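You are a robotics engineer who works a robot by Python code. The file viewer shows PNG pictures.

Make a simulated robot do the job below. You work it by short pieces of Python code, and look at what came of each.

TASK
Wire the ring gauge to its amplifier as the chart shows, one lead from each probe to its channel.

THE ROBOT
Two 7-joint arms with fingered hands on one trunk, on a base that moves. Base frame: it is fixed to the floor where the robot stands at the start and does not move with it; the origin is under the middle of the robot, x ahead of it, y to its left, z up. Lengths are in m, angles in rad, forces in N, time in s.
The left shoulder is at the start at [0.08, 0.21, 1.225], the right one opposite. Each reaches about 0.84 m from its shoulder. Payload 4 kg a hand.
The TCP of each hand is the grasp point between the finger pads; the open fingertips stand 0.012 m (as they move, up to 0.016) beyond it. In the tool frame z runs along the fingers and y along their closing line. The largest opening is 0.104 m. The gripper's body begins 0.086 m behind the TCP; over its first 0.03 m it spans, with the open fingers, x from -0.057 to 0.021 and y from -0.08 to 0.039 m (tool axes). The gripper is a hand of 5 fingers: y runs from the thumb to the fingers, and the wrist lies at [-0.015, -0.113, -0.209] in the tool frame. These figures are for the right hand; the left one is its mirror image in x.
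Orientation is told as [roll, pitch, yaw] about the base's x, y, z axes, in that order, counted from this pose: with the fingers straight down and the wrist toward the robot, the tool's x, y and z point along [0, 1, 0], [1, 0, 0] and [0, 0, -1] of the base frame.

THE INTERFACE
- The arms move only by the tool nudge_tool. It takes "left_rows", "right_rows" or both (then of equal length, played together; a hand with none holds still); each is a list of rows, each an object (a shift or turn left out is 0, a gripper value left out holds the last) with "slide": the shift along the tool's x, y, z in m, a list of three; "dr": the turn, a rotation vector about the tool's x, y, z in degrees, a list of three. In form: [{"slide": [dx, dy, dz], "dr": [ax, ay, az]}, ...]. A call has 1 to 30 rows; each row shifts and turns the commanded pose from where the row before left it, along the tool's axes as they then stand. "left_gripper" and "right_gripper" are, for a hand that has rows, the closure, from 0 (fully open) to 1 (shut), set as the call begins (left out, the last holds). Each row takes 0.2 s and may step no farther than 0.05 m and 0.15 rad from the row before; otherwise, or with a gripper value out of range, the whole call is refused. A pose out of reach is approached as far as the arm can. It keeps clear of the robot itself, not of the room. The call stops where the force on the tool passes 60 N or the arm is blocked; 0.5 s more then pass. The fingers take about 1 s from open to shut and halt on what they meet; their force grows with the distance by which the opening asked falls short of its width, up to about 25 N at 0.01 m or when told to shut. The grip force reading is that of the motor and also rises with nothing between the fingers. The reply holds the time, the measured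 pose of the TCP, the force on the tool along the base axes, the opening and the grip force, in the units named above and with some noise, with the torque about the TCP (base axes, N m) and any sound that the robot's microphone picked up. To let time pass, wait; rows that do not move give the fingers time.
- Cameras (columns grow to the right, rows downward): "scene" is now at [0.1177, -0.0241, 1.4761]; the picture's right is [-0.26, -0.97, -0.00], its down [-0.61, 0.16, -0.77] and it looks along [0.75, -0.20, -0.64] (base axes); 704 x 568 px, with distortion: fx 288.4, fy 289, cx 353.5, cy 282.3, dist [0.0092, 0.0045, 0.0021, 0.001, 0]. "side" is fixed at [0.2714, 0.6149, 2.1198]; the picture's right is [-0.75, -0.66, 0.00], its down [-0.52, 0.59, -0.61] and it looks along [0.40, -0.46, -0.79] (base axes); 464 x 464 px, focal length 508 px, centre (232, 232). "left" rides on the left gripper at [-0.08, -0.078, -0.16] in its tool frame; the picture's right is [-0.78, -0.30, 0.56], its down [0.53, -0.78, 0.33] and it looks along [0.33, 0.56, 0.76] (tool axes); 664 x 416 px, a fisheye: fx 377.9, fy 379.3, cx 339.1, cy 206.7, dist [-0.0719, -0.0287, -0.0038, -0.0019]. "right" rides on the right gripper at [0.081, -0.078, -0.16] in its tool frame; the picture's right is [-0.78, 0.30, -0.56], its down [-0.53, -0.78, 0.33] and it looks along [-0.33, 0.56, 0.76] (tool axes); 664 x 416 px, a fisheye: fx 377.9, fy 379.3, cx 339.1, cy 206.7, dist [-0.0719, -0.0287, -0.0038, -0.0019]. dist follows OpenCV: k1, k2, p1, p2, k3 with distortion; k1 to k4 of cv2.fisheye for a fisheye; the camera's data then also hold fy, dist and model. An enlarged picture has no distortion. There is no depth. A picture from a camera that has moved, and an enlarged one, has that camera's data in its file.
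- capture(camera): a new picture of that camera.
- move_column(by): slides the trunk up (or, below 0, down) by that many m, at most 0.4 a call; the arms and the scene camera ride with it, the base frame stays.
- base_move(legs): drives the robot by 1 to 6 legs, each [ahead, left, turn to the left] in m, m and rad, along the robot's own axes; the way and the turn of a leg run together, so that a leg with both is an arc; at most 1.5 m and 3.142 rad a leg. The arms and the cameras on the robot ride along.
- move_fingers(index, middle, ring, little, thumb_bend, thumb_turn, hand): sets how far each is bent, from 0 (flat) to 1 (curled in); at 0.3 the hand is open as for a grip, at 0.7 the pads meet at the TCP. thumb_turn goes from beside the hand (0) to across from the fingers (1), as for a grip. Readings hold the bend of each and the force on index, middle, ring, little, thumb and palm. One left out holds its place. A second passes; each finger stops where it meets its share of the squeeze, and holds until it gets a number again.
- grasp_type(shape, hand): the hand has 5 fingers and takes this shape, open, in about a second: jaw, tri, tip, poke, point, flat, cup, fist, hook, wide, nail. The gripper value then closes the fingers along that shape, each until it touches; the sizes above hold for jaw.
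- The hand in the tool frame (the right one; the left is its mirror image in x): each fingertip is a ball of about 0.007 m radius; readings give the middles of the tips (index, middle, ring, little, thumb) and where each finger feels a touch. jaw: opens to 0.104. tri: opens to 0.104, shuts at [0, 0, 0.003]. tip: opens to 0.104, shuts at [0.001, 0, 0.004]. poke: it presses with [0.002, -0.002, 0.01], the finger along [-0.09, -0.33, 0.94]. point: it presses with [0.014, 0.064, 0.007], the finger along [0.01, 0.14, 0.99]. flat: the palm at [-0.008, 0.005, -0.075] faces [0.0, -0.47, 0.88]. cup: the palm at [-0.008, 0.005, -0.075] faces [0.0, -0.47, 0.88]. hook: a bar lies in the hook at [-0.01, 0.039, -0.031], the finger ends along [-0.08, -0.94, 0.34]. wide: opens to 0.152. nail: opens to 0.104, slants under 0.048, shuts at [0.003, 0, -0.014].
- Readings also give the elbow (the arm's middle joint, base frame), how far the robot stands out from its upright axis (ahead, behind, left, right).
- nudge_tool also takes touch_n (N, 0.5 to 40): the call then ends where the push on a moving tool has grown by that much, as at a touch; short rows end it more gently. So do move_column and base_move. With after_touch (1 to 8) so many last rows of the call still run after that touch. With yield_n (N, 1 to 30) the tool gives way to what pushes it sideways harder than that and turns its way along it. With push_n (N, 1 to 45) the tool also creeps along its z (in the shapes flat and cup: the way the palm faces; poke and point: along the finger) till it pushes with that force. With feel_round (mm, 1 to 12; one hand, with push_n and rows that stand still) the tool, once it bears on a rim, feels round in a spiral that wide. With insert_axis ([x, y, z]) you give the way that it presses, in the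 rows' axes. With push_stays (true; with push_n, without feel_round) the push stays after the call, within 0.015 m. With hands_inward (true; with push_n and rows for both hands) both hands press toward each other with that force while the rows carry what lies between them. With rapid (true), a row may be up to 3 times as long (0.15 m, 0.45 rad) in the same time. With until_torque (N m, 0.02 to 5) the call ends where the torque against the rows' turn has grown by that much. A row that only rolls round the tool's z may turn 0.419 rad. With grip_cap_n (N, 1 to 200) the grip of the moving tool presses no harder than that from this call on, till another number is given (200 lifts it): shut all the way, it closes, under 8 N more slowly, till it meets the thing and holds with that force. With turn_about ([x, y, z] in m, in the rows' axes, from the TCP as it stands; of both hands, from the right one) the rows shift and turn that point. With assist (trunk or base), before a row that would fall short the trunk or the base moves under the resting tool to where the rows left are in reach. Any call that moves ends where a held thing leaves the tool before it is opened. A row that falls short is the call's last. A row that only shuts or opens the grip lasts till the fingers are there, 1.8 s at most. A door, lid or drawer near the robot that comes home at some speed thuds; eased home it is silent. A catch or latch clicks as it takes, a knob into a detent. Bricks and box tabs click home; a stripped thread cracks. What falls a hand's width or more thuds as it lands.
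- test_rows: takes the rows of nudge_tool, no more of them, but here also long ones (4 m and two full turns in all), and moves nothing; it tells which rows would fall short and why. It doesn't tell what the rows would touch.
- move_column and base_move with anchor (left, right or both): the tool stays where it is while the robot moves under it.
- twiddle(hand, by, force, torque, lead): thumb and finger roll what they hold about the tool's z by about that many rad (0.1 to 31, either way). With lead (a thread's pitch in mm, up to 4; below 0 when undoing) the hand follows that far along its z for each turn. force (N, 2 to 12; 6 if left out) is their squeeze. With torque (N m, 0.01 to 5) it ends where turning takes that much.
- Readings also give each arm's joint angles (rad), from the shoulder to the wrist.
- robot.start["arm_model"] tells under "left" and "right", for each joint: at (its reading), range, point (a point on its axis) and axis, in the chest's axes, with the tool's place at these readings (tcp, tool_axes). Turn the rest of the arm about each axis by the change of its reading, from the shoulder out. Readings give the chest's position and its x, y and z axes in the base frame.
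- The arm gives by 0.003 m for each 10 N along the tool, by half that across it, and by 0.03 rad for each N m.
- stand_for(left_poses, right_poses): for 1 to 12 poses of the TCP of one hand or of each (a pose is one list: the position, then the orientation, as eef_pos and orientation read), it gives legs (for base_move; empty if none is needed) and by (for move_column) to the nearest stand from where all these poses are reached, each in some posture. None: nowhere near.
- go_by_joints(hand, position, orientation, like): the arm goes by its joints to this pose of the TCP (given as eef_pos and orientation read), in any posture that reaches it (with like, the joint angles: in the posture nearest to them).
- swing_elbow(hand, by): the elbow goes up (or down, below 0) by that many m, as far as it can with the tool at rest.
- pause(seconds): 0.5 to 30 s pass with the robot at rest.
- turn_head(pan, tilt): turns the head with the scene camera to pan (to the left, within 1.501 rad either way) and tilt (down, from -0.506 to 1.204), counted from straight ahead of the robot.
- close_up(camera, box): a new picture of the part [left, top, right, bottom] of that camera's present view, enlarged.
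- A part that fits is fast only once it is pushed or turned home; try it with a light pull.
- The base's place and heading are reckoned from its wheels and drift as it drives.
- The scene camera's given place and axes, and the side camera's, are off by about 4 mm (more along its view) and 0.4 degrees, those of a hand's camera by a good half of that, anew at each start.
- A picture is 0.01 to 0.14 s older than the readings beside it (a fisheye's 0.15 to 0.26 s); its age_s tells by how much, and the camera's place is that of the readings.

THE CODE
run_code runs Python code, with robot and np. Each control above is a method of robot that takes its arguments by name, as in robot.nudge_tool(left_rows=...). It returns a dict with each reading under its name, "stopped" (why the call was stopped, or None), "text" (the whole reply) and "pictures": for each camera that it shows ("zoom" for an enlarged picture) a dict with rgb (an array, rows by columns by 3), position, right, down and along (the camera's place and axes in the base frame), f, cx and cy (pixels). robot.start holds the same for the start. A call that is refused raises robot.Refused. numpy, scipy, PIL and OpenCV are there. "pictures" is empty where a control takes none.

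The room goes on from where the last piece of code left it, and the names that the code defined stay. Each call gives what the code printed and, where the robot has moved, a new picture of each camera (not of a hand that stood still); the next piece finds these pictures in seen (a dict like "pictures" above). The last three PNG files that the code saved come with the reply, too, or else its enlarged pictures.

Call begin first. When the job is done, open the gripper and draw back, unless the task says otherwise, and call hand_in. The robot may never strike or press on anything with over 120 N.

Request:
begin()

```text
The code runs in /workdir/runs/start0.
clock: 0.0
left_eef_pos: [0.557, 0.1261, 1.1216]
left_orientation: [0.001, 0.002, 0.001]
left_contact_force: [0.0, 0.0, 0.4]
left_moment: [0.02, -0.02, 0.01]
left_finger_gap: 0.1033
left_gripper_force: 0.1
left_shape: jaw
left_bend: [0.3, 0.3, 0.3, 0.3, 0.3, 0.97]
left_finger forces: [0.1, 0.0, 0.1, 0.0, 0.0, 0.0]
left_fingertips: [[-0.0058, 0.0579, 0.0027], [0.0114, 0.058, 0.0041], [0.0287, 0.0607, -0.0008], [0.0425, 0.0577, -0.0186], [0.0007, -0.0589, 0.0027]]
left_joint angles: [-0.553, 1.121, 0.496, 1.632, -0.578, -1.911, -0.248]
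left_elbow: [0.301, 0.0643, 1.0794]
right_eef_pos: [0.4887, -0.3585, 1.1368]
right_orientation: [0.002, 0.001, -0.001]
right_contact_force: [0.1, 0.7, -0.1]
right_moment: [0.01, 0.02, 0.0]
right_finger_gap: 0.1033
right_gripper_force: 0.1
right_shape: jaw
right_bend: [0.3, 0.3, 0.3, 0.3, 0.3, 0.97]
right_finger forces: [0.1, 0.0, 0.0, 0.0, 0.1, 0.0]
right_fingertips: [[0.0061, 0.0579, 0.0029], [-0.0119, 0.0592, 0.0037], [-0.0281, 0.059, -0.0001], [-0.0433, 0.0573, -0.0189], [-0.0003, -0.0594, 0.0029]]
right_joint angles: [0.906, 1.141, -0.497, 1.745, 0.843, -1.967, 0.141]
right_elbow: [0.2347, -0.4238, 1.082]
trunk travel left (down, up): [-0.6, 0.24]
robot x, y, heading: [0.0001, -0.003, 0.003]
stands out: [0.633, 0.27, 0.297, 0.494]
chest position: [0.0027, -0.002, 1.2247]
chest axes: [[1.0, 0.0, -0.0028], [0.0, 1.0, 0.0012], [0.0028, -0.0012, 1.0]]
head pan, tilt: [-0.262, 0.686]
at 0 s; pictures: scene, right, left, side
```

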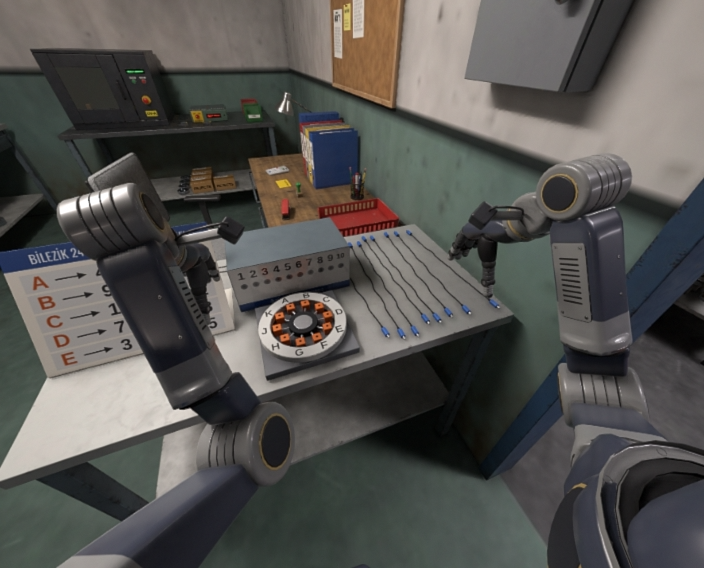

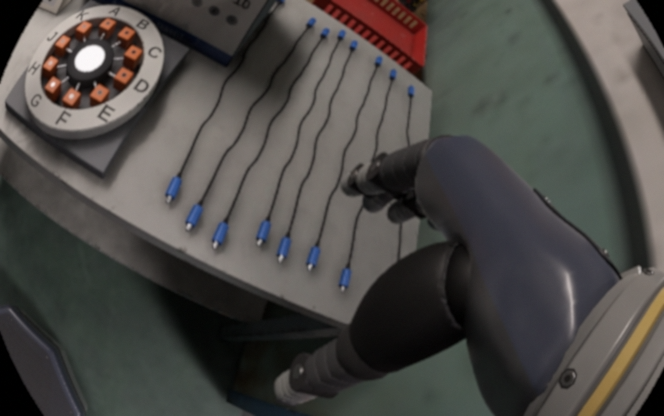

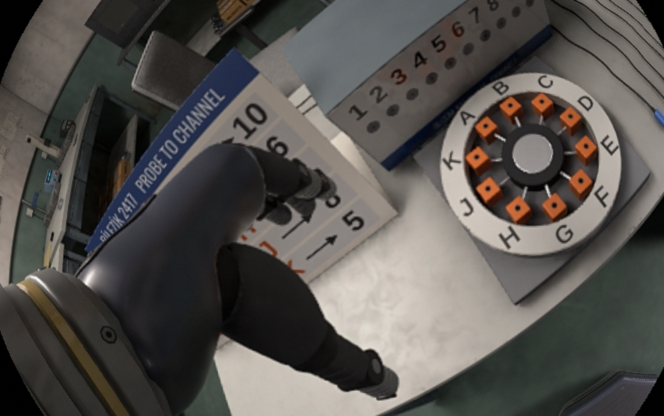

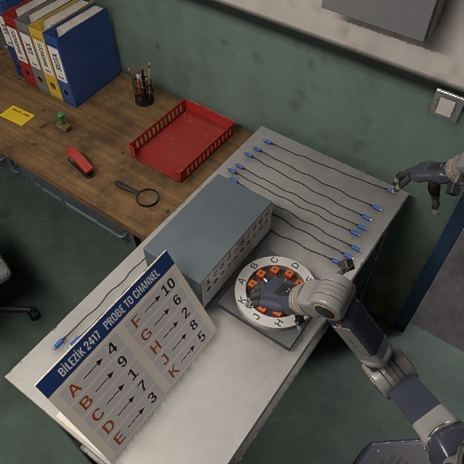

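```python
import time
from PIL import Image
print(robot.start.keys())
print(robot.start['arm_model'])
for k,v in robot.start['pictures'].items():
    print(k,{a:b for a,b in v.items() if a!='rgb'})
def save(r,name,key='zoom'):
    Image.fromarray(r['pictures'][key]['rgb']).save(name)
r=robot.close_up(camera='side',box=[20,240,240,464]); save(r,'a.png'); print(r['text'])
r=robot.close_up(camera='scene',box=[210,205,380,385]); save(r,'b.png');print({a:b for a,b in r['pictures']['zoom'].items() if a!='rgb'})
r=robot.close_up(camera='scene',box=[335,205,525,365]); save(r,'c.png')
```

```text
dict_keys(['stopped', 'text', 'clock', 'left_eef_pos', 'left_orientation', 'left_contact_force', 'left_moment', 'left_finger_gap', 'left_gripper_force', 'left_shape', 'left_bend', 'left_finger forces', 'left_fingertips', 'left_joint angles', 'left_elbow', 'right_eef_pos', 'right_orientation', 'right_contact_force', 'right_moment', 'right_finger_gap', 'right_gripper_force', 'right_shape', 'right_bend', 'right_finger forces', 'right_fingertips', 'right_joint angles', 'right_elbow', 'trunk travel left (down, up)', 'robot x, y, heading', 'stands out', 'chest position', 'chest axes', 'head pan, tilt', 'pictures', 'arm_model'])
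{'left': {'at': [-0.55397, 1.1212, 0.4948, 1.63241, -0.57735, -1.91201, -0.24784], 'range': [[-1.8675, 1.8675], [-1.15192, 2.16421], [-2.56563, 2.56563], [0.03491, 2.56563], [-2.86234, 2.86234], [-2.00713, 2.00713], [-3.00197, 3.00197]], 'point': [[0.0764, 0.2116, 0.0701], [0.0766, 0.2115, 0.0001], [0.1456, 0.1688, -0.0388], [0.2953, 0.0651, -0.1454], [0.3296, 0.0966, -0.0591], [0.4366, 0.144, 0.108], [0.479, 0.144, 0.0523]], 'axis': [[-0.0028, 0.0012, 1.0], [-0.5261, -0.8504, -0.0004], [-0.7671, 0.4744, 0.4319], [-0.2887, -0.8565, 0.4279], [-0.5246, -0.2324, -0.819], [0.1952, -0.9692, 0.15], [-0.6054, 0.0012, 0.7959]], 'slides': [False, False, False, False, False, False, False], 'tcp': [0.551, 0.1287, -0.1007], 'tool_axes': [[0.0001, 1.0, -0.0015], [1.0, -0.0001, 0.0045], [0.0045, -0.0015, -1.0]]}, 'right': {'at': [0.90513, 1.14127, -0.49724, 1.74463, 0.84317, -1.96768, 0.14172], 'range': [[-1.8675, 1.8675], [-1.15192, 2.16421], [-2.56563, 2.56563], [0.03491, 2.56563], [-2.86234, 2.86234], [-2.00713, 2.00713], [-3.00197, 3.00197]], 'point': [[0.0764, -0.2084, 0.0706], [0.0766, -0.2085, 0.0006], [0.1272, -0.2729, -0.0367], [0.2334, -0.4233, -0.1396], [0.2675, -0.3967, -0.0517], [0.368, -0.3699, 0.1238], [0.4104, -0.3699, 0.0681]], 'axis': [[0.0028, -0.0012, -1.0], [-0.7865, -0.6176, -0.0015], [0.5627, -0.7155, -0.414], [-0.5698, -0.6985, 0.4329], [0.4926, 0.1313, 0.8603], [0.1122, -0.9899, 0.0869], [0.6055, -0.0012, -0.7959]], 'slides': [False, False, False, False, False, False, False], 'tcp': [0.4825, -0.3552, -0.0849], 'tool_axes': [[0.0002, 1.0, -0.0013], [1.0, -0.0002, 0.0046], [0.0046, -0.0013, -1.0]]}}
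scene {'position': array([ 0.1177, -0.0241,  1.4761]), 'right': array([-2.589e-01, -9.659e-01, -4.000e-04]), 'down': array([-0.6135,  0.1648, -0.7723]), 'along': array([ 0.7461, -0.1996, -0.6352]), 'f': 288.4, 'cx': 353.5, 'cy': 282.3, 'fy': 289.0, 'dist': array([0.0092, 0.0045, 0.0021, 0.001 , 0.    ]), 'model': 'radial', 'age_s': 0.017}
right {'position': array([ 0.4094, -0.2775,  1.2958]), 'right': array([ 0.2966, -0.7772,  0.555 ]), 'down': array([-0.7764, -0.5347, -0.3338]), 'along': array([ 0.5561, -0.3319, -0.762 ]), 'f': 377.9, 'cx': 339.1, 'cy': 206.7, 'fy': 379.3, 'dist': array([-0.0719, -0.0287, -0.0038, -0.0019]), 'model': 'fisheye', 'age_s': 0.182}
left {'position': array([0.4803, 0.0449, 1.281 ]), 'right': array([-0.2971, -0.7751, -0.5577]), 'down': array([-0.7776,  0.5353, -0.3298]), 'along': array([ 0.5542,  0.3357, -0.7617]), 'f': 377.9, 'cx': 339.1, 'cy': 206.7, 'fy': 379.3, 'dist': array([-0.0719, -0.0287, -0.0038, -0.0019]), 'model': 'fisheye', 'age_s': 0.233}
side {'position': array([0.2714, 0.6149, 2.1198]), 'right': array([-0.754 , -0.6569,  0.    ]), 'down': array([-0.5183,  0.5949, -0.6144]), 'along': array([ 0.4036, -0.4632, -0.789 ]), 'f': 508.0, 'cx': 232.0, 'cy': 232.0, 'age_s': 0.077}
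2.07 times; it has an f, cx and cy of its own
{'position': array([ 0.1177, -0.0241,  1.4761]), 'right': array([-2.589e-01, -9.659e-01, -4.000e-04]), 'down': array([-0.6135,  0.1648, -0.7723]), 'along': array([ 0.7461, -0.1996, -0.6352]), 'f': 916.0, 'cx': 537.6, 'cy': 245.3, 'age_s': 0.017}
at 0 s; pictures: a.png, b.png, c.png
```

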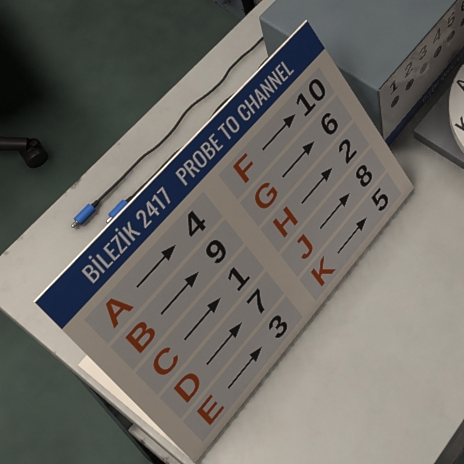

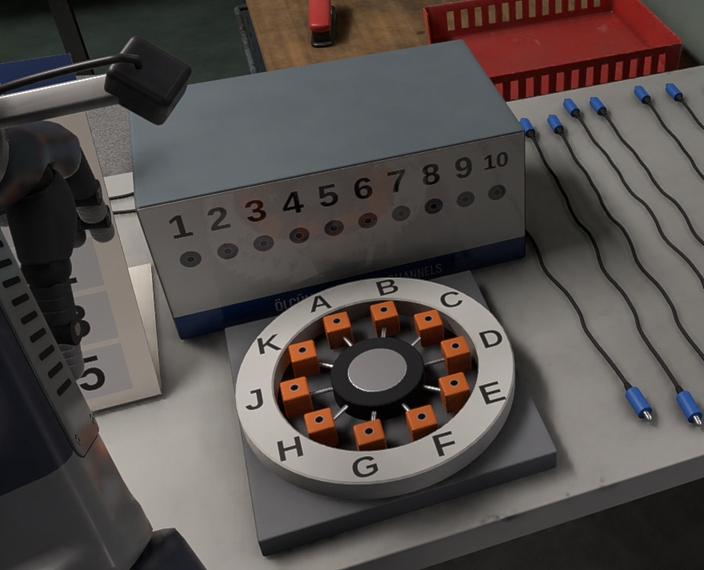

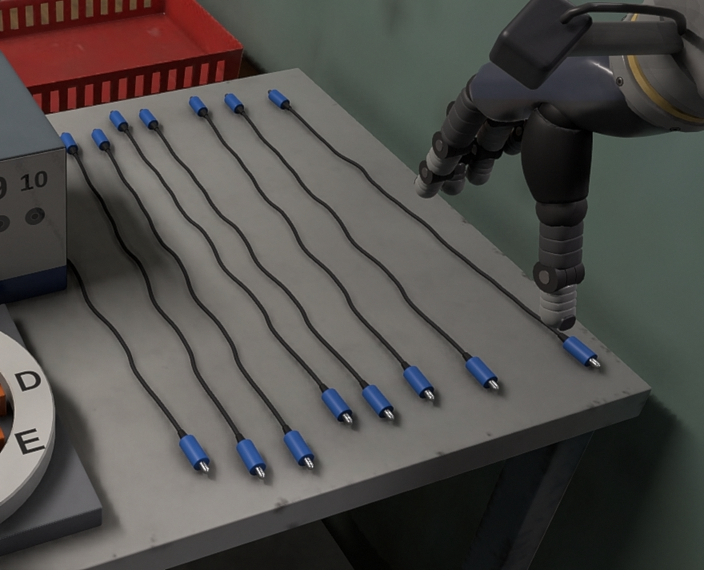

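```python
r=robot.close_up(camera='side',box=[30,220,190,380]); save(r,'a.png')
r=robot.close_up(camera='side',box=[200,120,410,330]); save(r,'b.png')
r=robot.close_up(camera='left',box=[260,0,660,260]); save(r,'c.png')
```

```text
at 0 s; pictures: a.png, b.png, c.png
```

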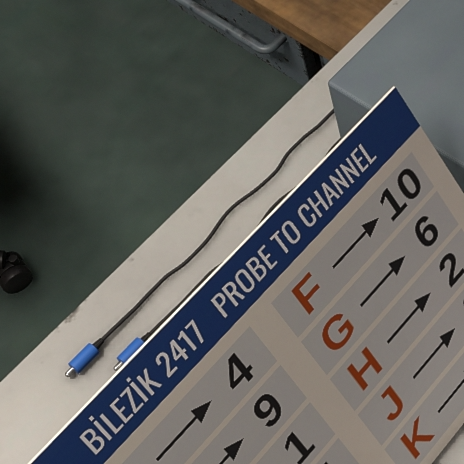

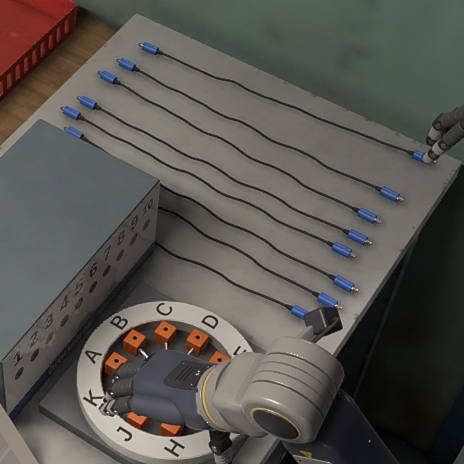

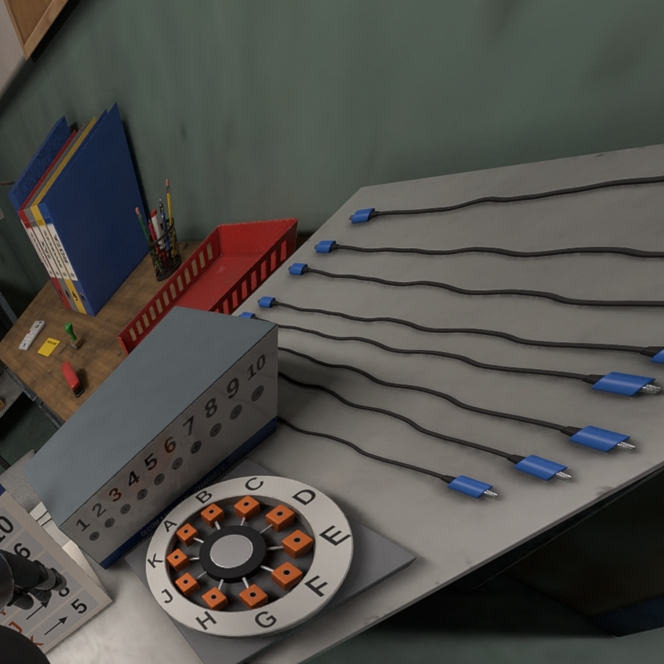

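```python
src = r'''
import numpy as np, cv2, time
from PIL import Image, ImageDraw
from scipy.spatial.transform import Rotation as Rot
np.set_printoptions(precision=4,suppress=True,linewidth=160)
def camR(c): return np.array([c['right'],c['down'],c['along']]).T
def Kmat(c): return np.array([[c['f'],0,c['cx']],[0,c.get('fy',c['f']),c['cy']],[0,0,1.]])
def ray(c,uv):
    p=np.array(uv,float).reshape(1,1,2)
    m=c.get('model')
    if m=='fisheye':
        x=(p[0,0,0]-c['cx'])/c['f']; y=(p[0,0,1]-c['cy'])/c['fy']
        rd=np.hypot(x,y); k=c['dist']; th=rd
        for _ in range(30):
            f=th*(1+k[0]*th**2+k[1]*th**4+k[2]*th**6+k[3]*th**8)-rd
            d=1+3*k[0]*th**2+5*k[1]*th**4+7*k[2]*th**6+9*k[3]*th**8
            th-=f/d
        v=np.array([np.sin(th)*x/max(rd,1e-9),np.sin(th)*y/max(rd,1e-9),np.cos(th)])
    elif m=='radial':
        q=cv2.undistortPoints(p,Kmat(c),np.array(c['dist'],float))[0,0]; v=np.array([q[0],q[1],1.])
    else:
        v=np.array([(uv[0]-c['cx'])/c['f'],(uv[1]-c['cy'])/c['f'],1.])
    d=camR(c)@v
    return np.array(c['position'],float), d/np.linalg.norm(d)
def proj(c,P):
    v=camR(c).T@(np.array(P,float)-c['position'])
    m=c.get('model')
    if m=='fisheye':
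        r=np.hypot(v[0],v[1]); th=np.arctan2(r,v[2]); k=c['dist']
        td=th*(1+k[0]*th**2+k[1]*th**4+k[2]*th**6+k[3]*th**8)
        return np.array([c['cx']+c['f']*td*v[0]/max(r,1e-9),c['cy']+c['fy']*td*v[1]/max(r,1e-9)])
    if m=='radial':
        q,_=cv2.projectPoints(v.reshape(1,1,3),np.zeros(3),np.zeros(3),Kmat(c),np.array(c['dist'],float)); return q[0,0]
    return np.array([c['cx']+c['f']*v[0]/v[2],c['cy']+c['f']*v[1]/v[2]])
def onz(c,uv,z):
    o,d=ray(c,uv); return o+d*(z-o[2])/d[2]
def onplane(c,uv,p,n):
    o,d=ray(c,uv); return o+d*((np.array(p)-o)@n)/(d@n)
def tri(*obs):
    A=np.zeros((3,3));b=np.zeros(3);rs=[]
    for c,uv in obs:
        o,d=ray(c,uv); M=np.eye(3)-np.outer(d,d);A+=M;b+=M@o;rs.append((o,M))
    P=np.linalg.solve(A,b)
    return P,[round(float(np.linalg.norm(M@(P-o))),4) for o,M in rs]
def zoom(cam,box,name=None):
    r=robot.close_up(camera=cam,box=[float(b) for b in box]); z=r['pictures']['zoom']
    if name: Image.fromarray(z['rgb']).save(name)
    return z
R0=np.array([[0,1,0],[1,0,0],[0,0,-1.]]).T
def o2R(o): return Rot.from_euler('xyz',o).as_matrix()@R0
def R2o(R): return Rot.from_matrix(R@R0.T).as_euler('xyz')
'''
open('lib0.py','w').write(src); exec(src)
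S=robot.start['pictures']
zb=zoom('scene',[210,205,380,385]); zc=zoom('scene',[335,205,525,365]); sb=zoom('side',[200,120,410,330]); sa=zoom('side',[30,220,190,380]); lc=zoom('left',[260,0,660,260])
print('table far right corner',tri((zc,(299,68)),(sb,(137,14)),(lc,(360,187))))
print('table near right',tri((zc,(651,390)),(sb,(463,165))))
print('plug far 8',tri((zc,(279,99)),(sb,(149,48)),(lc,(362,215))))
print('plug near 7',tri((zc,(481,372)),(sb,(390,193))))
print('plug near 2',tri((zc,(250,455)),(sb,(327,301)),(lc,(540,466))))
print('amp top front right',tri((zb,(524,131)),(sb,(160,181)),(lc,(277,325))))
print('amp top back right',tri((zb,(463,41)),(sb,(40,120)),(lc,(176,307))))
print('amp ch10',tri((zb,(497,192)),(lc,(257,392))))
print('amp ch1',tri((zb,(190,259)),(lc,(94,537)),(sb,(20,372))))
print('probe B',tri((zb,(384,309)),(lc,(211,510)),(sb,(138,338))))
print('probe C',tri((zb,(428,320)),(lc,(247,505)),(sb,(166,330))))
print('probe G',tri((zb,(369,431)),(lc,(253,594))))
print('probe J',tri((zb,(294,388)),(lc,(184,582))))
print('probe E',tri((zb,(454,384)),(lc,(297,540))))
```

```text
table far right corner (array([ 1.1671, -0.585 ,  0.8548]), [0.0047, 0.0024, 0.0028])
table near right (array([ 0.5732, -0.6337,  0.8606]), [0.0013, 0.0013])
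plug far 8 (array([ 1.0936, -0.5268,  0.8603]), [0.0038, 0.002, 0.0019])
plug near 7 (array([ 0.6257, -0.5076,  0.8647]), [0.0001, 0.0001])
plug near 2 (array([ 0.59  , -0.2842,  0.8647]), [0.0018, 0.0021, 0.0005])
amp top front right (array([ 0.8239, -0.1981,  1.0118]), [0.004, 0.0019, 0.0021])
amp top back right (array([ 1.0189, -0.1797,  1.0095]), [0.005, 0.0025, 0.0028])
amp ch10 (array([ 0.8218, -0.1712,  0.9502]), [0.0018, 0.0018])
amp ch1 (array([0.7894, 0.1129, 0.952 ]), [0.0032, 0.003, 0.0011])
probe B (array([ 0.7308, -0.0441,  0.909 ]), [0.002, 0.001, 0.0028])
probe C (array([ 0.7119, -0.0807,  0.9026]), [0.0024, 0.0014, 0.0019])
probe G (array([ 0.6   , -0.0157,  0.9056]), [0.0001, 0.0001])
probe J (array([0.6596, 0.0392, 0.9067]), [0.0008, 0.0008])
probe E (array([ 0.6325, -0.0894,  0.9035]), [0.0006, 0.0006])
at 0 s; pictures: 010_zoom.png, 011_zoom.png, 012_zoom.png
```

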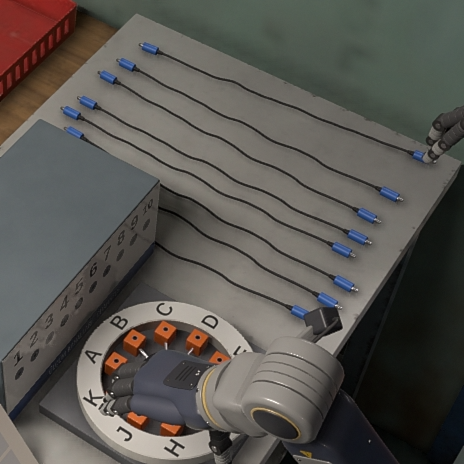

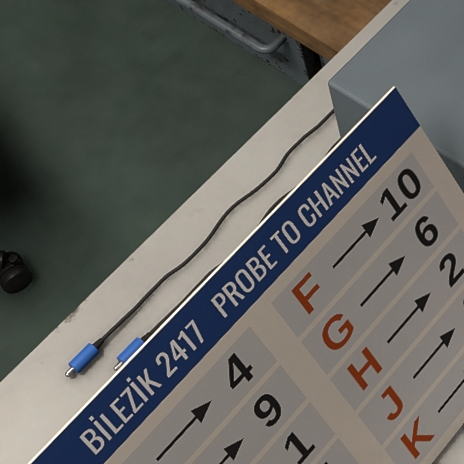

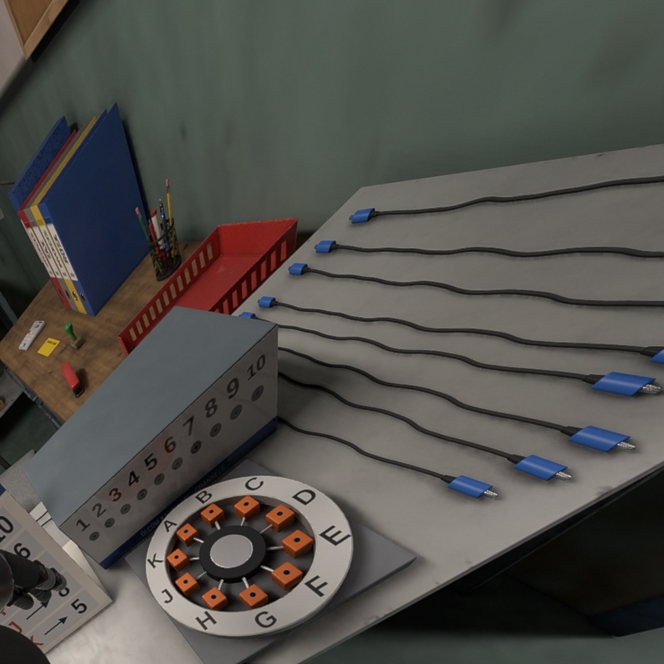

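```python
def show(r,h):
    print(r['stopped'],'gap',r[h+'_finger_gap'],'bend',r[h+'_bend'],'pos',r[h+'_eef_pos'],'\n tips',r[h+'_fingertips'])
for sh in ['tri','nail','tip']:
    r=robot.grasp_type(shape=sh,hand='right'); print(sh); show(r,'right')
    for g in [0.5,0.7,0.85,1.0]:
        r=robot.nudge_tool(right_rows=[{}]*2,right_gripper=g); print(g,end=' '); show(r,'right')
        if g==0.85:
            zoom('scene',[440,180,560,310],sh+'.png')
print(r['text'])
```

```text
tri
None gap 0.1022 bend [0.31, 0.3, 0.92, 0.92, 0.3, 0.97] pos [0.4882, -0.3582, 1.1369] 
 tips [[0.0084, 0.0581, 0.0035], [-0.0092, 0.0585, 0.0042], [-0.0249, -0.0079, -0.0496], [-0.0366, -0.01, -0.0552], [-0.0003, -0.0594, 0.0029]]
0.5 None gap 0.0515 bend [0.5, 0.5, 0.95, 0.96, 0.5, 1.0] pos [0.4869, -0.3567, 1.1379] 
 tips [[0.0097, 0.0326, 0.0045], [-0.0086, 0.0326, 0.0025], [-0.0244, -0.0069, -0.0546], [-0.0369, -0.0079, -0.0617], [-0.0004, -0.0336, 0.0028]]
0.7 None gap 0.0297 bend [0.58, 0.58, 0.95, 0.96, 0.59, 1.0] pos [0.4867, -0.3567, 1.1376] 
 tips [[0.0088, 0.0223, 0.0038], [-0.0088, 0.0212, 0.0043], [-0.0244, -0.0069, -0.0546], [-0.0369, -0.0079, -0.0617], [-0.0001, -0.0243, 0.0021]]
0.85 None gap 0.0128 bend [0.64, 0.65, 0.96, 0.97, 0.65, 1.0] pos [0.4867, -0.3567, 1.1376] 
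 tips [[0.0093, 0.0133, 0.004], [-0.0084, 0.0145, 0.0042], [-0.0253, -0.0072, -0.0563], [-0.0376, -0.0081, -0.0615], [-0.0004, -0.0139, 0.0035]]
1.0 None gap 0.0002 bend [0.71, 0.71, 0.98, 0.99, 0.7, 1.0] pos [0.4867, -0.3567, 1.1376] 
 tips [[0.0091, 0.002, 0.0042], [-0.0094, 0.0029, 0.0027], [-0.0253, -0.0067, -0.0589], [-0.036, -0.0088, -0.0654], [-0.0003, 0.0009, 0.0012]]
nail
None gap 0.095 bend [0.33, 0.92, 0.96, 0.98, 0.34, 0.98] pos [0.4867, -0.3567, 1.1376] 
 tips [[0.0013, 0.0539, 0.0037], [-0.0091, -0.005, -0.0452], [-0.0244, -0.008, -0.057], [-0.036, -0.0092, -0.0635], [0.0008, -0.054, 0.0032]]
0.5 None gap 0.0521 bend [0.57, 0.93, 0.95, 0.96, 0.38, 1.0] pos [0.4867, -0.3567, 1.1376] 
 tips [[0.0009, 0.032, -0.0111], [-0.0083, -0.0037, -0.048], [-0.0249, -0.0076, -0.0549], [-0.0363, -0.0087, -0.061], [0.0002, -0.0331, -0.0111]]
0.7 None gap 0.0301 bend [0.7, 0.93, 0.95, 0.96, 0.5, 1.0] pos [0.4867, -0.3567, 1.1376] 
 tips [[0.0015, 0.0241, -0.0139], [-0.0096, -0.0044, -0.0473], [-0.0249, -0.0076, -0.0549], [-0.0362, -0.0079, -0.0611], [0.002, -0.0235, -0.0156]]
0.85 None gap 0.0155 bend [0.73, 0.94, 0.95, 0.96, 0.5, 1.0] pos [0.4867, -0.3567, 1.1376] 
 tips [[0.0032, 0.0148, -0.0154], [-0.0086, -0.0043, -0.0476], [-0.0257, -0.0066, -0.0558], [-0.0359, -0.0077, -0.0616], [0.0035, -0.0143, -0.016]]
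1.0 None gap 0.0001 bend [0.76, 0.94, 0.96, 0.97, 0.5, 1.0] pos [0.4867, -0.3567, 1.1376] 
 tips [[0.0049, 0.0036, -0.0143], [-0.0086, -0.0041, -0.0483], [-0.025, -0.0075, -0.0561], [-0.0362, -0.0083, -0.0634], [0.0016, -0.0068, -0.0149]]
tip
None gap 0.0895 bend [0.34, 0.94, 0.96, 0.97, 0.36, 0.99] pos [0.4867, -0.3567, 1.1376] 
 tips [[0.0001, 0.0556, 0.0027], [-0.0092, -0.004, -0.0481], [-0.025, -0.0075, -0.0561], [-0.0362, -0.0083, -0.0634], [-0.0004, -0.0557, 0.0022]]
0.5 None gap 0.0519 bend [0.5, 0.93, 0.95, 0.96, 0.49, 1.0] pos [0.4867, -0.3567, 1.1376] 
 tips [[-0.0001, 0.0332, 0.0041], [-0.009, -0.0037, -0.0469], [-0.0253, -0.0077, -0.0557], [-0.0362, -0.0074, -0.0621], [0.0007, -0.0343, 0.0025]]
0.7 None gap 0.03 bend [0.58, 0.93, 0.95, 0.96, 0.59, 1.0] pos [0.4867, -0.3567, 1.1376] 
 tips [[0.0014, 0.0224, 0.0048], [-0.009, -0.0037, -0.0469], [-0.0246, -0.007, -0.0548], [-0.0362, -0.0074, -0.0621], [-0.0001, -0.0231, 0.0032]]
0.85 None gap 0.0145 bend [0.64, 0.93, 0.95, 0.96, 0.65, 1.0] pos [0.4867, -0.3567, 1.1376] 
 tips [[-0.0002, 0.0138, 0.0047], [-0.009, -0.0037, -0.0469], [-0.0246, -0.007, -0.0548], [-0.0362, -0.0074, -0.0621], [0.0003, -0.0157, 0.0029]]
1.0 None gap 0.0 bend [0.71, 0.96, 0.98, 0.99, 0.72, 1.0] pos [0.4867, -0.3567, 1.1376] 
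 tips [[0.0024, 0.0024, 0.0022], [-0.0088, -0.004, -0.0519], [-0.0238, -0.0072, -0.0596], [-0.0361, -0.008, -0.0661], [-0.0027, -0.0027, 0.0015]]
clock: 21.9
left_eef_pos: [0.557, 0.1265, 1.1214]
left_orientation: [0.001, 0.002, 0.001]
left_contact_force: [-0.1, 0.4, 0.2]
left_mean force: [-0.04, 0.08, -0.13]
left_moment: [-0.03, -0.01, -0.01]
left_finger_gap: 0.1033
left_gripper_force: 0.1
left_shape: jaw
left_bend: [0.3, 0.3, 0.3, 0.3, 0.3, 0.97]
left_finger forces: [0.1, 0.0, 0.1, 0.0, 0.1, 0.0]
left_fingertips: [[-0.0058, 0.0579, 0.0027], [0.0114, 0.058, 0.0041], [0.0287, 0.0607, -0.0008], [0.0425, 0.0577, -0.0186], [0.0007, -0.0589, 0.0027]]
left_joint angles: [-0.553, 1.121, 0.494, 1.632, -0.578, -1.913, -0.248]
left_elbow: [0.301, 0.0643, 1.0794]
right_eef_pos: [0.4867, -0.3567, 1.1376]
right_orientation: [0.002, 0.001, -0.001]
right_contact_force: [0.3, 0.2, 0.6]
right_mean force: [0.12, -0.37, -0.18]
right_moment: [-0.02, 0.0, 0.01]
right_finger_gap: 0.0
right_gripper_force: 25.1
right_shape: tip
right_bend: [0.71, 0.96, 0.98, 0.99, 0.72, 1.0]
right_finger forces: [0.1, 0.0, 0.1, 0.1, 0.0, 0.0]
right_fingertips: [[0.0024, 0.0024, 0.0022], [-0.0088, -0.004, -0.0519], [-0.0238, -0.0072, -0.0596], [-0.0361, -0.008, -0.0661], [-0.0027, -0.0027, 0.0015]]
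right_joint angles: [0.904, 1.141, -0.496, 1.749, 0.845, -1.974, 0.145]
right_elbow: [0.2378, -0.4272, 1.0849]
right joints allow a turn about the tool's z of: [1.047, -1.745]
trunk travel left (down, up): [-0.6, 0.24]
robot x, y, heading: [0.0001, -0.003, 0.003]
stands out: [0.633, 0.27, 0.297, 0.494]
chest position: [0.0027, -0.002, 1.2247]
chest axes: [[1.0, 0.0, -0.0028], [0.0, 1.0, 0.0012], [0.0028, -0.0012, 1.0]]
head pan, tilt: [-0.262, 0.686]
at 22 s; pictures: scene, right, side, tri.png, nail.png, tip.png
```

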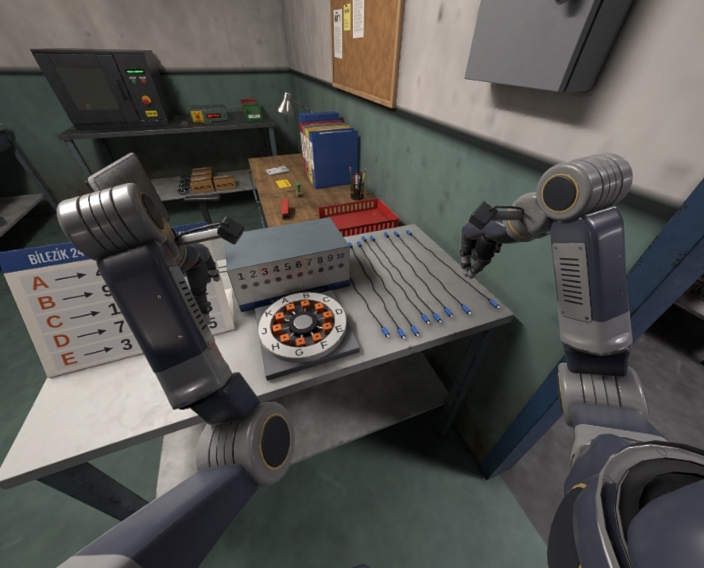

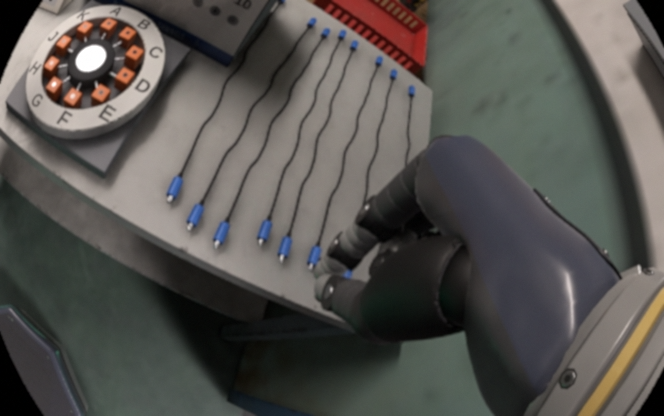

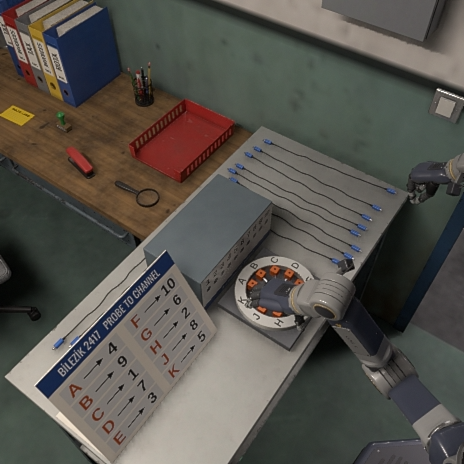

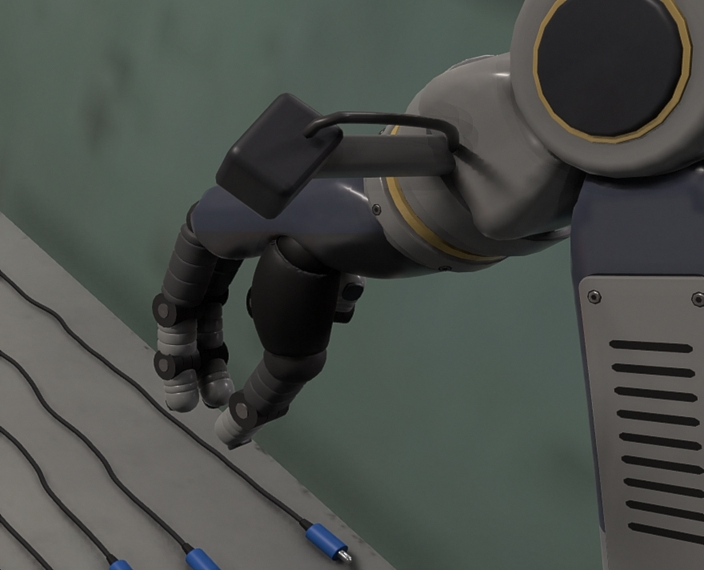

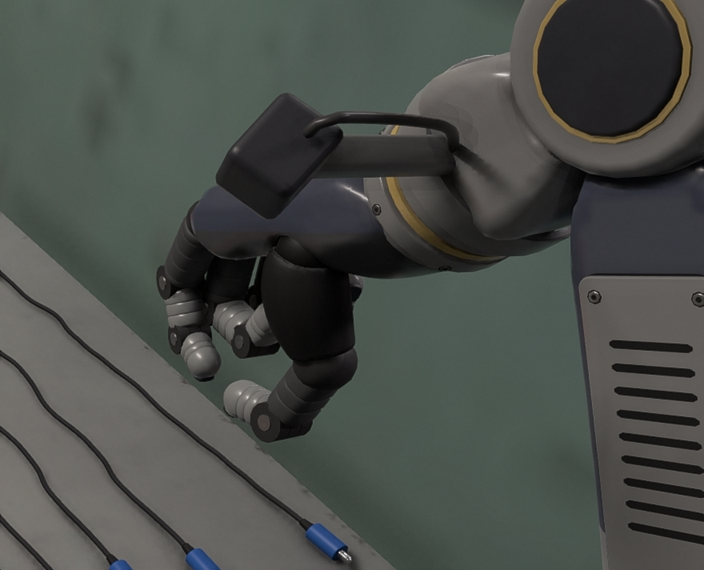

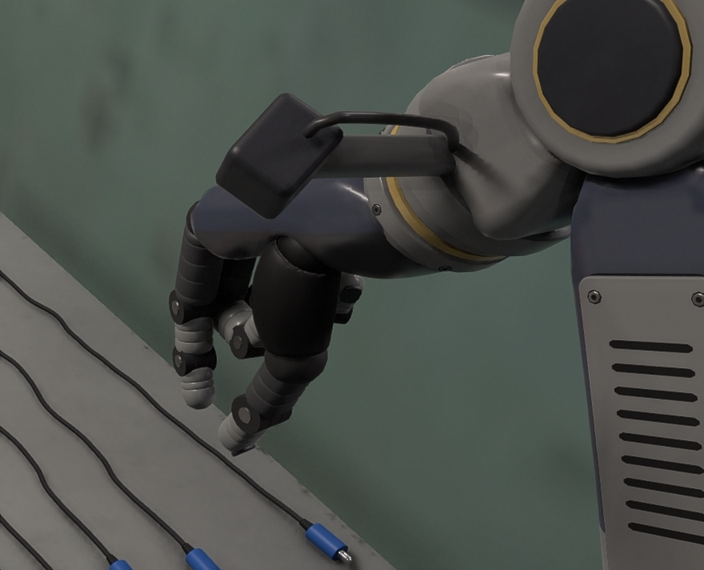

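```python
src1 = r'''
from scipy.optimize import least_squares
AM=robot.start['arm_model']
ST={}
def upd(r):
    ST.update({k:v for k,v in r.items() if k not in('pictures',)}); return r
def pose(h): return np.array(ST[h+'_eef_pos'],float), o2R(ST[h+'_orientation'])
def qnow(h): return np.array(ST[h+'_joint angles'],float)
def chest():
    return np.array(ST['chest position'],float), np.array(ST['chest axes'],float).T
def rotm(a,t):
    K=np.array([[0,-a[2],a[1]],[a[2],0,-a[0]],[-a[1],a[0],0]]); return np.eye(3)+np.sin(t)*K+(1-np.cos(t))*K@K
_M={h:dict(at=np.array(AM[h]['at']),P=np.array(AM[h]['point']),A=np.array(AM[h]['axis'])/np.linalg.norm(AM[h]['axis'],axis=1)[:,None],rng=np.array(AM[h]['range']),tcp=np.array(AM[h]['tcp']),T=np.array(AM[h]['tool_axes']).T) for h in AM}
def fk(h,q,ch=None,full=False):
    m=_M[h]; cp,cR=ch if ch is not None else chest()
    R=cR.copy(); t=cp.copy(); pts=[];axs=[]
    for i in range(7):
        pts.append(R@m['P'][i]+t); axs.append(R@m['A'][i])
        Ri=rotm(m['A'][i],q[i]-m['at'][i]); ti=m['P'][i]-Ri@m['P'][i]
        t=R@ti+t; R=R@Ri
    p=R@m['tcp']+t; Rt=R@m['T']
    return (p,Rt,np.array(pts),np.array(axs)) if full else (p,Rt)
def rv(R):
    return cv2.Rodrigues(np.ascontiguousarray(R))[0].ravel()
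def ik(h,p,R,q0,ch=None,it=60,center=0.0):
    m=_M[h]; q=np.array(q0,float); lo=m['rng'][:,0]+0.03; hi=m['rng'][:,1]-0.03
    mid=(lo+hi)/2; half=(hi-lo)/2
    for k in range(it):
        pp,RR,P,A=fk(h,q,ch,True)
        e=np.r_[p-pp,0.2*rv(R@RR.T)]
        if np.linalg.norm(e)<2e-4 and (center==0 or k>it-15): break
        J=np.vstack([np.cross(A,pp-P).T,0.2*A.T])
        for _ in range(2):
            Ji=J.T@np.linalg.inv(J@J.T+1e-4*np.eye(6)); dq=Ji@e
            if center and k<it-15:
                u=(q-mid)/half; dq+=(np.eye(7)-Ji@J)@(-center*u**5/half)
            bad=((q<=lo)&(dq<0))|((q>=hi)&(dq>0))
            if not bad.any(): break
            J=J.copy(); J[:,bad]=0
        s=np.abs(dq).max()
        if s>0.4: dq*=0.4/s
        q=np.clip(q+dq,lo,hi)
    pp,RR=fk(h,q,ch); return q,float(np.linalg.norm(np.r_[p-pp,0.2*rv(R@RR.T)]))
def margin(h,q):
    r=_M[h]['rng']; return float(np.minimum(q-r[:,0],r[:,1]-q).min())
def iks(h,p,R,ch=None,n=12,seed=0):
    rs=np.random.RandomState(seed); r=_M[h]['rng']; out=[]
    for i in range(n):
        q0=qnow(h) if i==0 else r[:,0]+(r[:,1]-r[:,0])*(0.15+0.7*rs.rand(7))
        q,e=ik(h,p,R,q0,ch,center=0.5)
        if e<1e-3 and not any(np.abs(q-o).max()<0.3 for o in out): out.append(q)
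    return sorted(out,key=lambda q:-margin(h,q))
def rows_to(p0,Ra,p1,Rb,step=0.03,rstep=0.12,nmin=1):
    w=rv(Ra.T@Rb); n=int(max(nmin,np.ceil(np.linalg.norm(p1-p0)/step),np.ceil(np.linalg.norm(w)/rstep)))
    rows=[];R=Ra.copy(); dR=Rot.from_rotvec(w/n).as_matrix()
    for i in range(n):
        rows.append({'slide':[float(x) for x in R.T@((p1-p0)/n)],'dr':[float(x) for x in np.degrees(w/n)]}); R=R@dR
    return rows
def nudge(h,rows,g=None,**kw):
    a={h+'_rows':rows}
    if g is not None: a[h+'_gripper']=float(g)
    return upd(robot.nudge_tool(**a,**kw))
def F(h): return np.array(ST[h+'_contact_force'],float)
def move(h,p=None,R=None,g=None,step=0.03,rstep=0.12,quiet=False,**kw):
    p0,Ra=pose(h); p=p0 if p is None else np.array(p,float); R=Ra if R is None else R
    rows=rows_to(p0,Ra,p,R,step,rstep)
    for i in range(0,len(rows),30):
        r=nudge(h,rows[i:i+30],g,**kw)
        if r['stopped']: break
    p1,R1=pose(h); e=np.linalg.norm(p1-p); er=np.degrees(np.linalg.norm(rv(R1.T@R)))
    if not quiet or r['stopped'] or e>0.004 or er>2: print(h,'at',p1,'err mm %.1f deg %.1f'%(e*1e3,er),'F',F(h),'stop:',r['stopped'])
    return r
def test(h,p,R):
    p0,Ra=pose(h); rows=rows_to(p0,Ra,np.array(p,float),R,0.045,0.14)
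    return robot.test_rows(**{h+'_rows':rows[:30]})['text']
def cap(cam,name=None):
    r=robot.capture(camera=cam); c=r['pictures'][cam]
    if name: Image.fromarray(c['rgb']).save(name)
    return c
def Rz(a): return Rot.from_euler('z',a,degrees=True).as_matrix()
def unit(v): v=np.array(v,float); return v/np.linalg.norm(v)
'''
open('lib1.py','w').write(src1); exec(src1)
r=upd(robot.nudge_tool(right_rows=[{}],right_gripper=0.6))
for h in ['left','right']:
    p,R=fk(h,qnow(h)); print(p-pose(h)[0], np.degrees(rv(R.T@pose(h)[1])))
t0=time.time()
r=upd(robot.move_column(by=0.2)); print(r['text'])
r=upd(robot.turn_head(pan=0.5,tilt=0.7)); cap('scene','a.png')
r=upd(robot.turn_head(pan=-1.0,tilt=0.9)); cap('scene','b.png')
r=upd(robot.turn_head(pan=1.3,tilt=0.8)); cap('scene','c.png')
r=upd(robot.turn_head(pan=0,tilt=1.1))
print(time.time()-t0)
```

```text
[-0.0037  0.0007  0.001 ] [ 0.1402  0.0125 -0.0226]
[-0.0032  0.0008  0.0005] [0.0044 0.0872 0.0984]
clock: 26.1
left_eef_pos: [0.5581, 0.1248, 1.3208]
left_orientation: [0.001, 0.004, 0.001]
left_contact_force: [0.4, 0.6, -0.2]
left_moment: [-0.01, 0.04, 0.0]
left_finger_gap: 0.1033
left_gripper_force: 0.0
left_shape: jaw
left_bend: [0.3, 0.3, 0.3, 0.3, 0.3, 0.97]
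left_finger forces: [0.0, 0.0, 0.1, 0.1, 0.1, 0.0]
left_fingertips: [[-0.0058, 0.0579, 0.0027], [0.0114, 0.058, 0.0041], [0.0287, 0.0607, -0.0008], [0.0425, 0.0577, -0.0186], [0.0007, -0.0589, 0.0027]]
left_joint angles: [-0.555, 1.122, 0.494, 1.63, -0.579, -1.913, -0.248]
left_elbow: [0.2998, 0.0648, 1.2802]
right_eef_pos: [0.4875, -0.3564, 1.338]
right_orientation: [0.002, 0.001, -0.001]
right_contact_force: [0.2, 0.0, 0.5]
right_moment: [0.0, 0.02, 0.04]
right_finger_gap: 0.0427
right_gripper_force: 0.0
right_shape: tip
right_bend: [0.54, 0.93, 0.95, 0.96, 0.53, 1.0]
right_finger forces: [0.0, 0.1, 0.0, 0.1, 0.1, 0.1]
right_fingertips: [[0.0004, 0.028, 0.0039], [-0.0089, -0.0041, -0.0475], [-0.0251, -0.0068, -0.0556], [-0.0374, -0.0098, -0.0622], [-0.0002, -0.0293, 0.0037]]
right_joint angles: [0.906, 1.143, -0.496, 1.751, 0.848, -1.974, 0.148]
right_elbow: [0.2373, -0.427, 1.284]
trunk travel left (down, up): [-0.8, 0.04]
robot x, y, heading: [0.0001, -0.003, 0.003]
stands out: [0.634, 0.27, 0.297, 0.495]
chest position: [0.0036, -0.001, 1.4237]
chest axes: [[1.0, 0.0, -0.003], [0.0, 1.0, 0.0013], [0.003, -0.0013, 1.0]]
head pan, tilt: [-0.262, 0.686]
25.592243194580078
at 34 s; pictures: scene, right, left, side, a.png, b.png, c.png
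```

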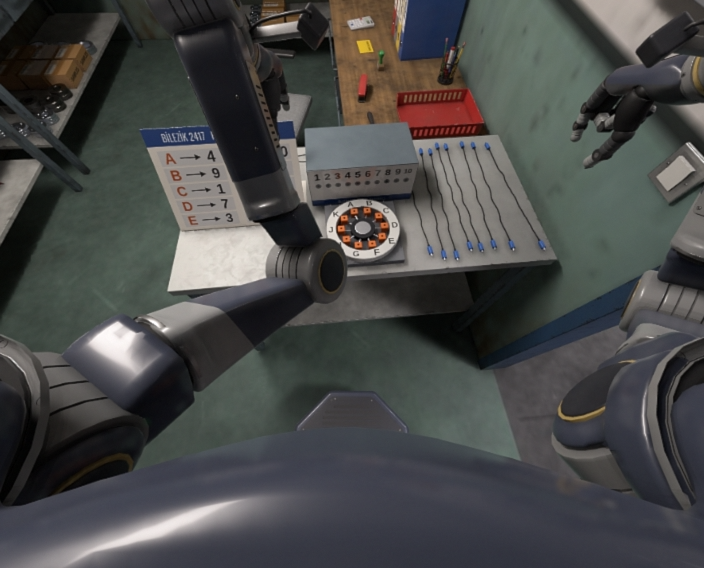

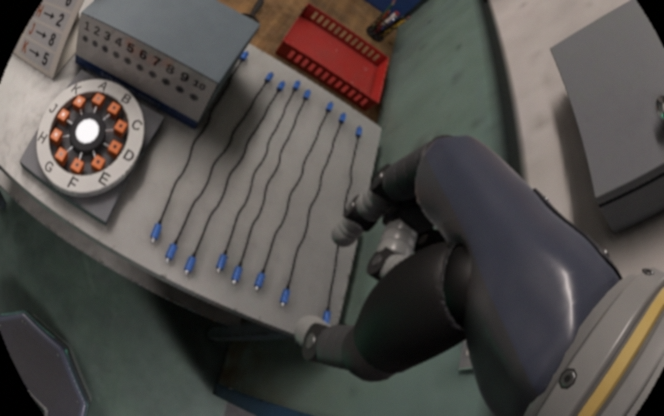

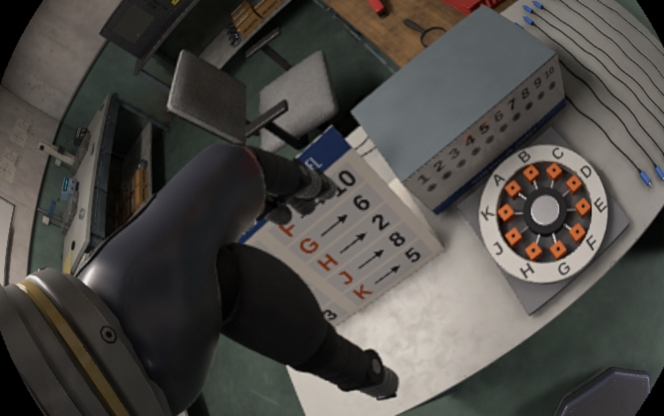

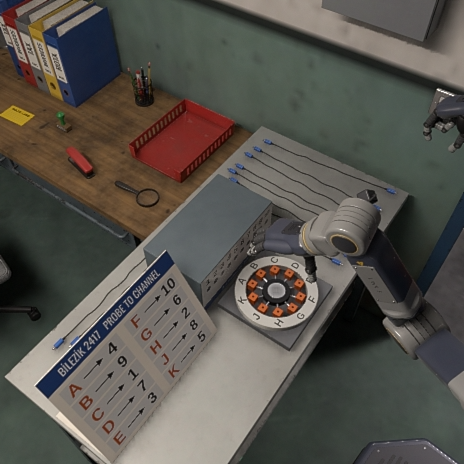

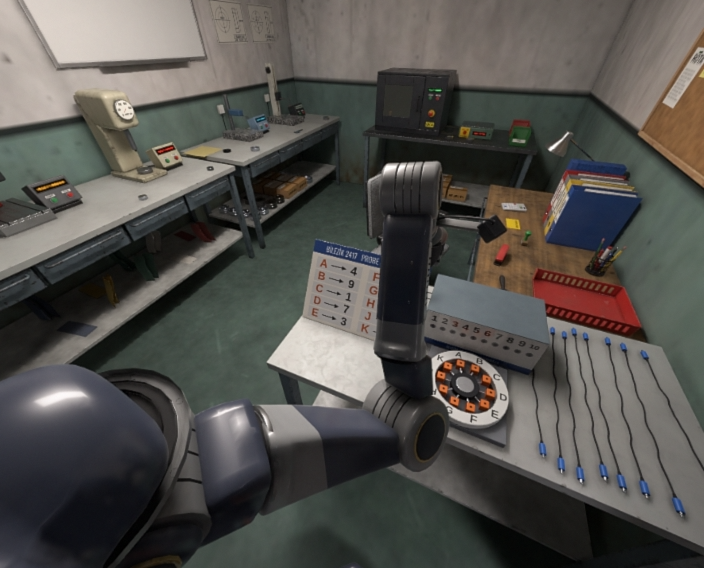

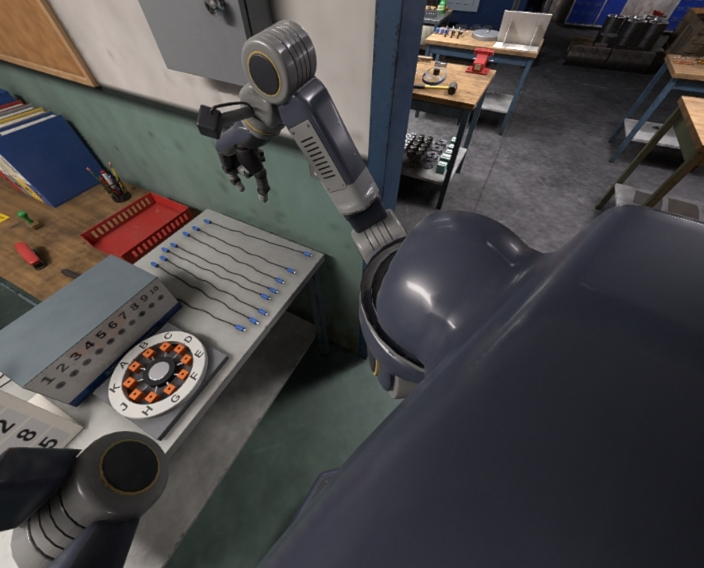

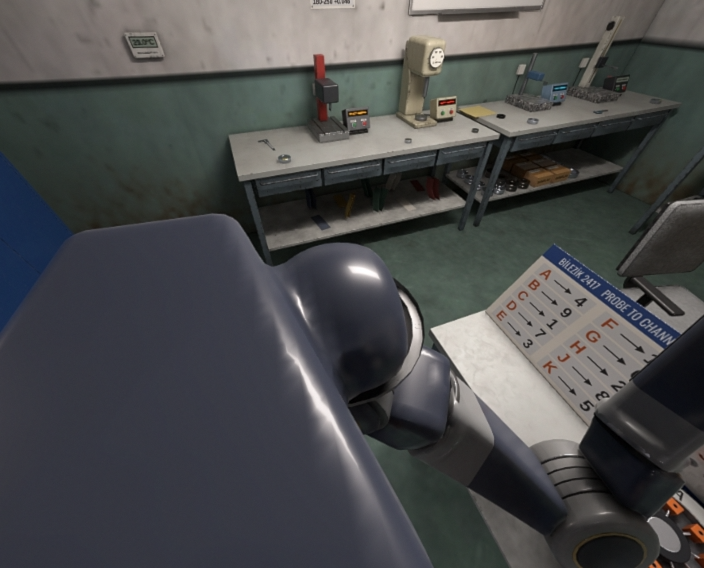

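```python
sc=seen['scene']; sd=seen['side']; ZT=0.858
print('near left',onz(sc,(167,292),ZT),'near right',onz(sc,(558,260),ZT),'far right',onz(sc,(499,134),ZT))
print('far left (side)',onz(sd,(4,376),ZT), 'far right',onz(sd,(262,126),ZT))
print('chart top left',tri((sc,(139,128)),(sd,(36,384))),'top right',tri((sc,(294,121)),(sd,(166,250))))
print('chart bottom left',onz(sc,(180,231),ZT),'bottom right',onz(sd,(217,331),ZT))
print('back plugs',onz(sa,(83,359),ZT+.007),onz(sa,(130,353),ZT+.007),'cord',onz(sa,(333,112),ZT),onz(sa,(337,145),ZT))
print('base front z .3',onz(sc,(350,391),0.3),' z.2',onz(sc,(350,391),0.2), 'side',onz(sd,(405,440),0.3),onz(sd,(405,440),0.2))
print(tri((sc,(330,392)),(sd,(370,443))),tri((sc,(375,391)),(sd,(408,440))))
print('door post',onz(sc,(482,368),0))
print('plugs',[onz(zc,uv,ZT+.007) for uv in [(193,452),(250,455),(299,446),(337,404),(377,400),(419,382),(481,372),(581,351)]])
print('far plugs',[onz(zc,uv,ZT+.007) for uv in [(69,143),(101,140),(119,121),(149,119),(198,107),(234,103),(279,99)]])
zoom('right',[130,200,230,300],'a.png')
zoom('left',[470,130,620,290],'b.png')
zoom('scene',[300,110,420,270],'c.png')
```

```text
near left [0.4638 0.5571 0.858 ] near right [ 0.5723 -0.6456  0.858 ] far right [ 1.1717 -0.5968  0.858 ]
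far left (side) [1.051  0.6152 0.858 ] far right [ 1.1636 -0.5807  0.858 ]
chart top left (array([0.824 , 0.5807, 1.129 ]), [0.0034, 0.0034]) top right (array([0.8737, 0.1693, 1.1154]), [0.0042, 0.0042])
chart bottom left [0.6881 0.579  0.858 ] bottom right [0.7225 0.1596 0.858 ]
back plugs [1.0139 0.4681 0.865 ] [0.986  0.4359 0.865 ] cord [1.0486 0.1243 0.858 ] [1.0152 0.1498 0.858 ]
base front z .3 [0.2442 0.0149 0.3   ]  z.2 [0.2551 0.0162 0.2   ] side [ 0.157  -0.1604  0.3   ] [ 0.1508 -0.203   0.2   ]
(array([0.2256, 0.0687, 0.6563]), [0.0236, 0.0236]) (array([ 0.1908, -0.0641,  0.57  ]), [0.0265, 0.0265])
door post [ 0.3967 -0.7102  0.    ]
plugs [array([ 0.6056, -0.2444,  0.865 ]), array([ 0.5914, -0.2859,  0.865 ]), array([ 0.59  , -0.3262,  0.865 ]), array([ 0.6232, -0.3746,  0.865 ]), array([ 0.6189, -0.408 ,  0.865 ]), array([ 0.6285, -0.4514,  0.865 ]), array([ 0.6255, -0.5075,  0.865 ]), array([ 0.6259, -0.6044,  0.865 ])]
far plugs [array([ 1.0625, -0.2635,  0.865 ]), array([ 1.0593, -0.2995,  0.865 ]), array([ 1.0931, -0.3305,  0.865 ]), array([ 1.0884, -0.365 ,  0.865 ]), array([ 1.0994, -0.4286,  0.865 ]), array([ 1.0971, -0.4725,  0.865 ]), array([ 1.0921, -0.5273,  0.865 ])]
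at 34 s; pictures: a.png, b.png, c.png
```

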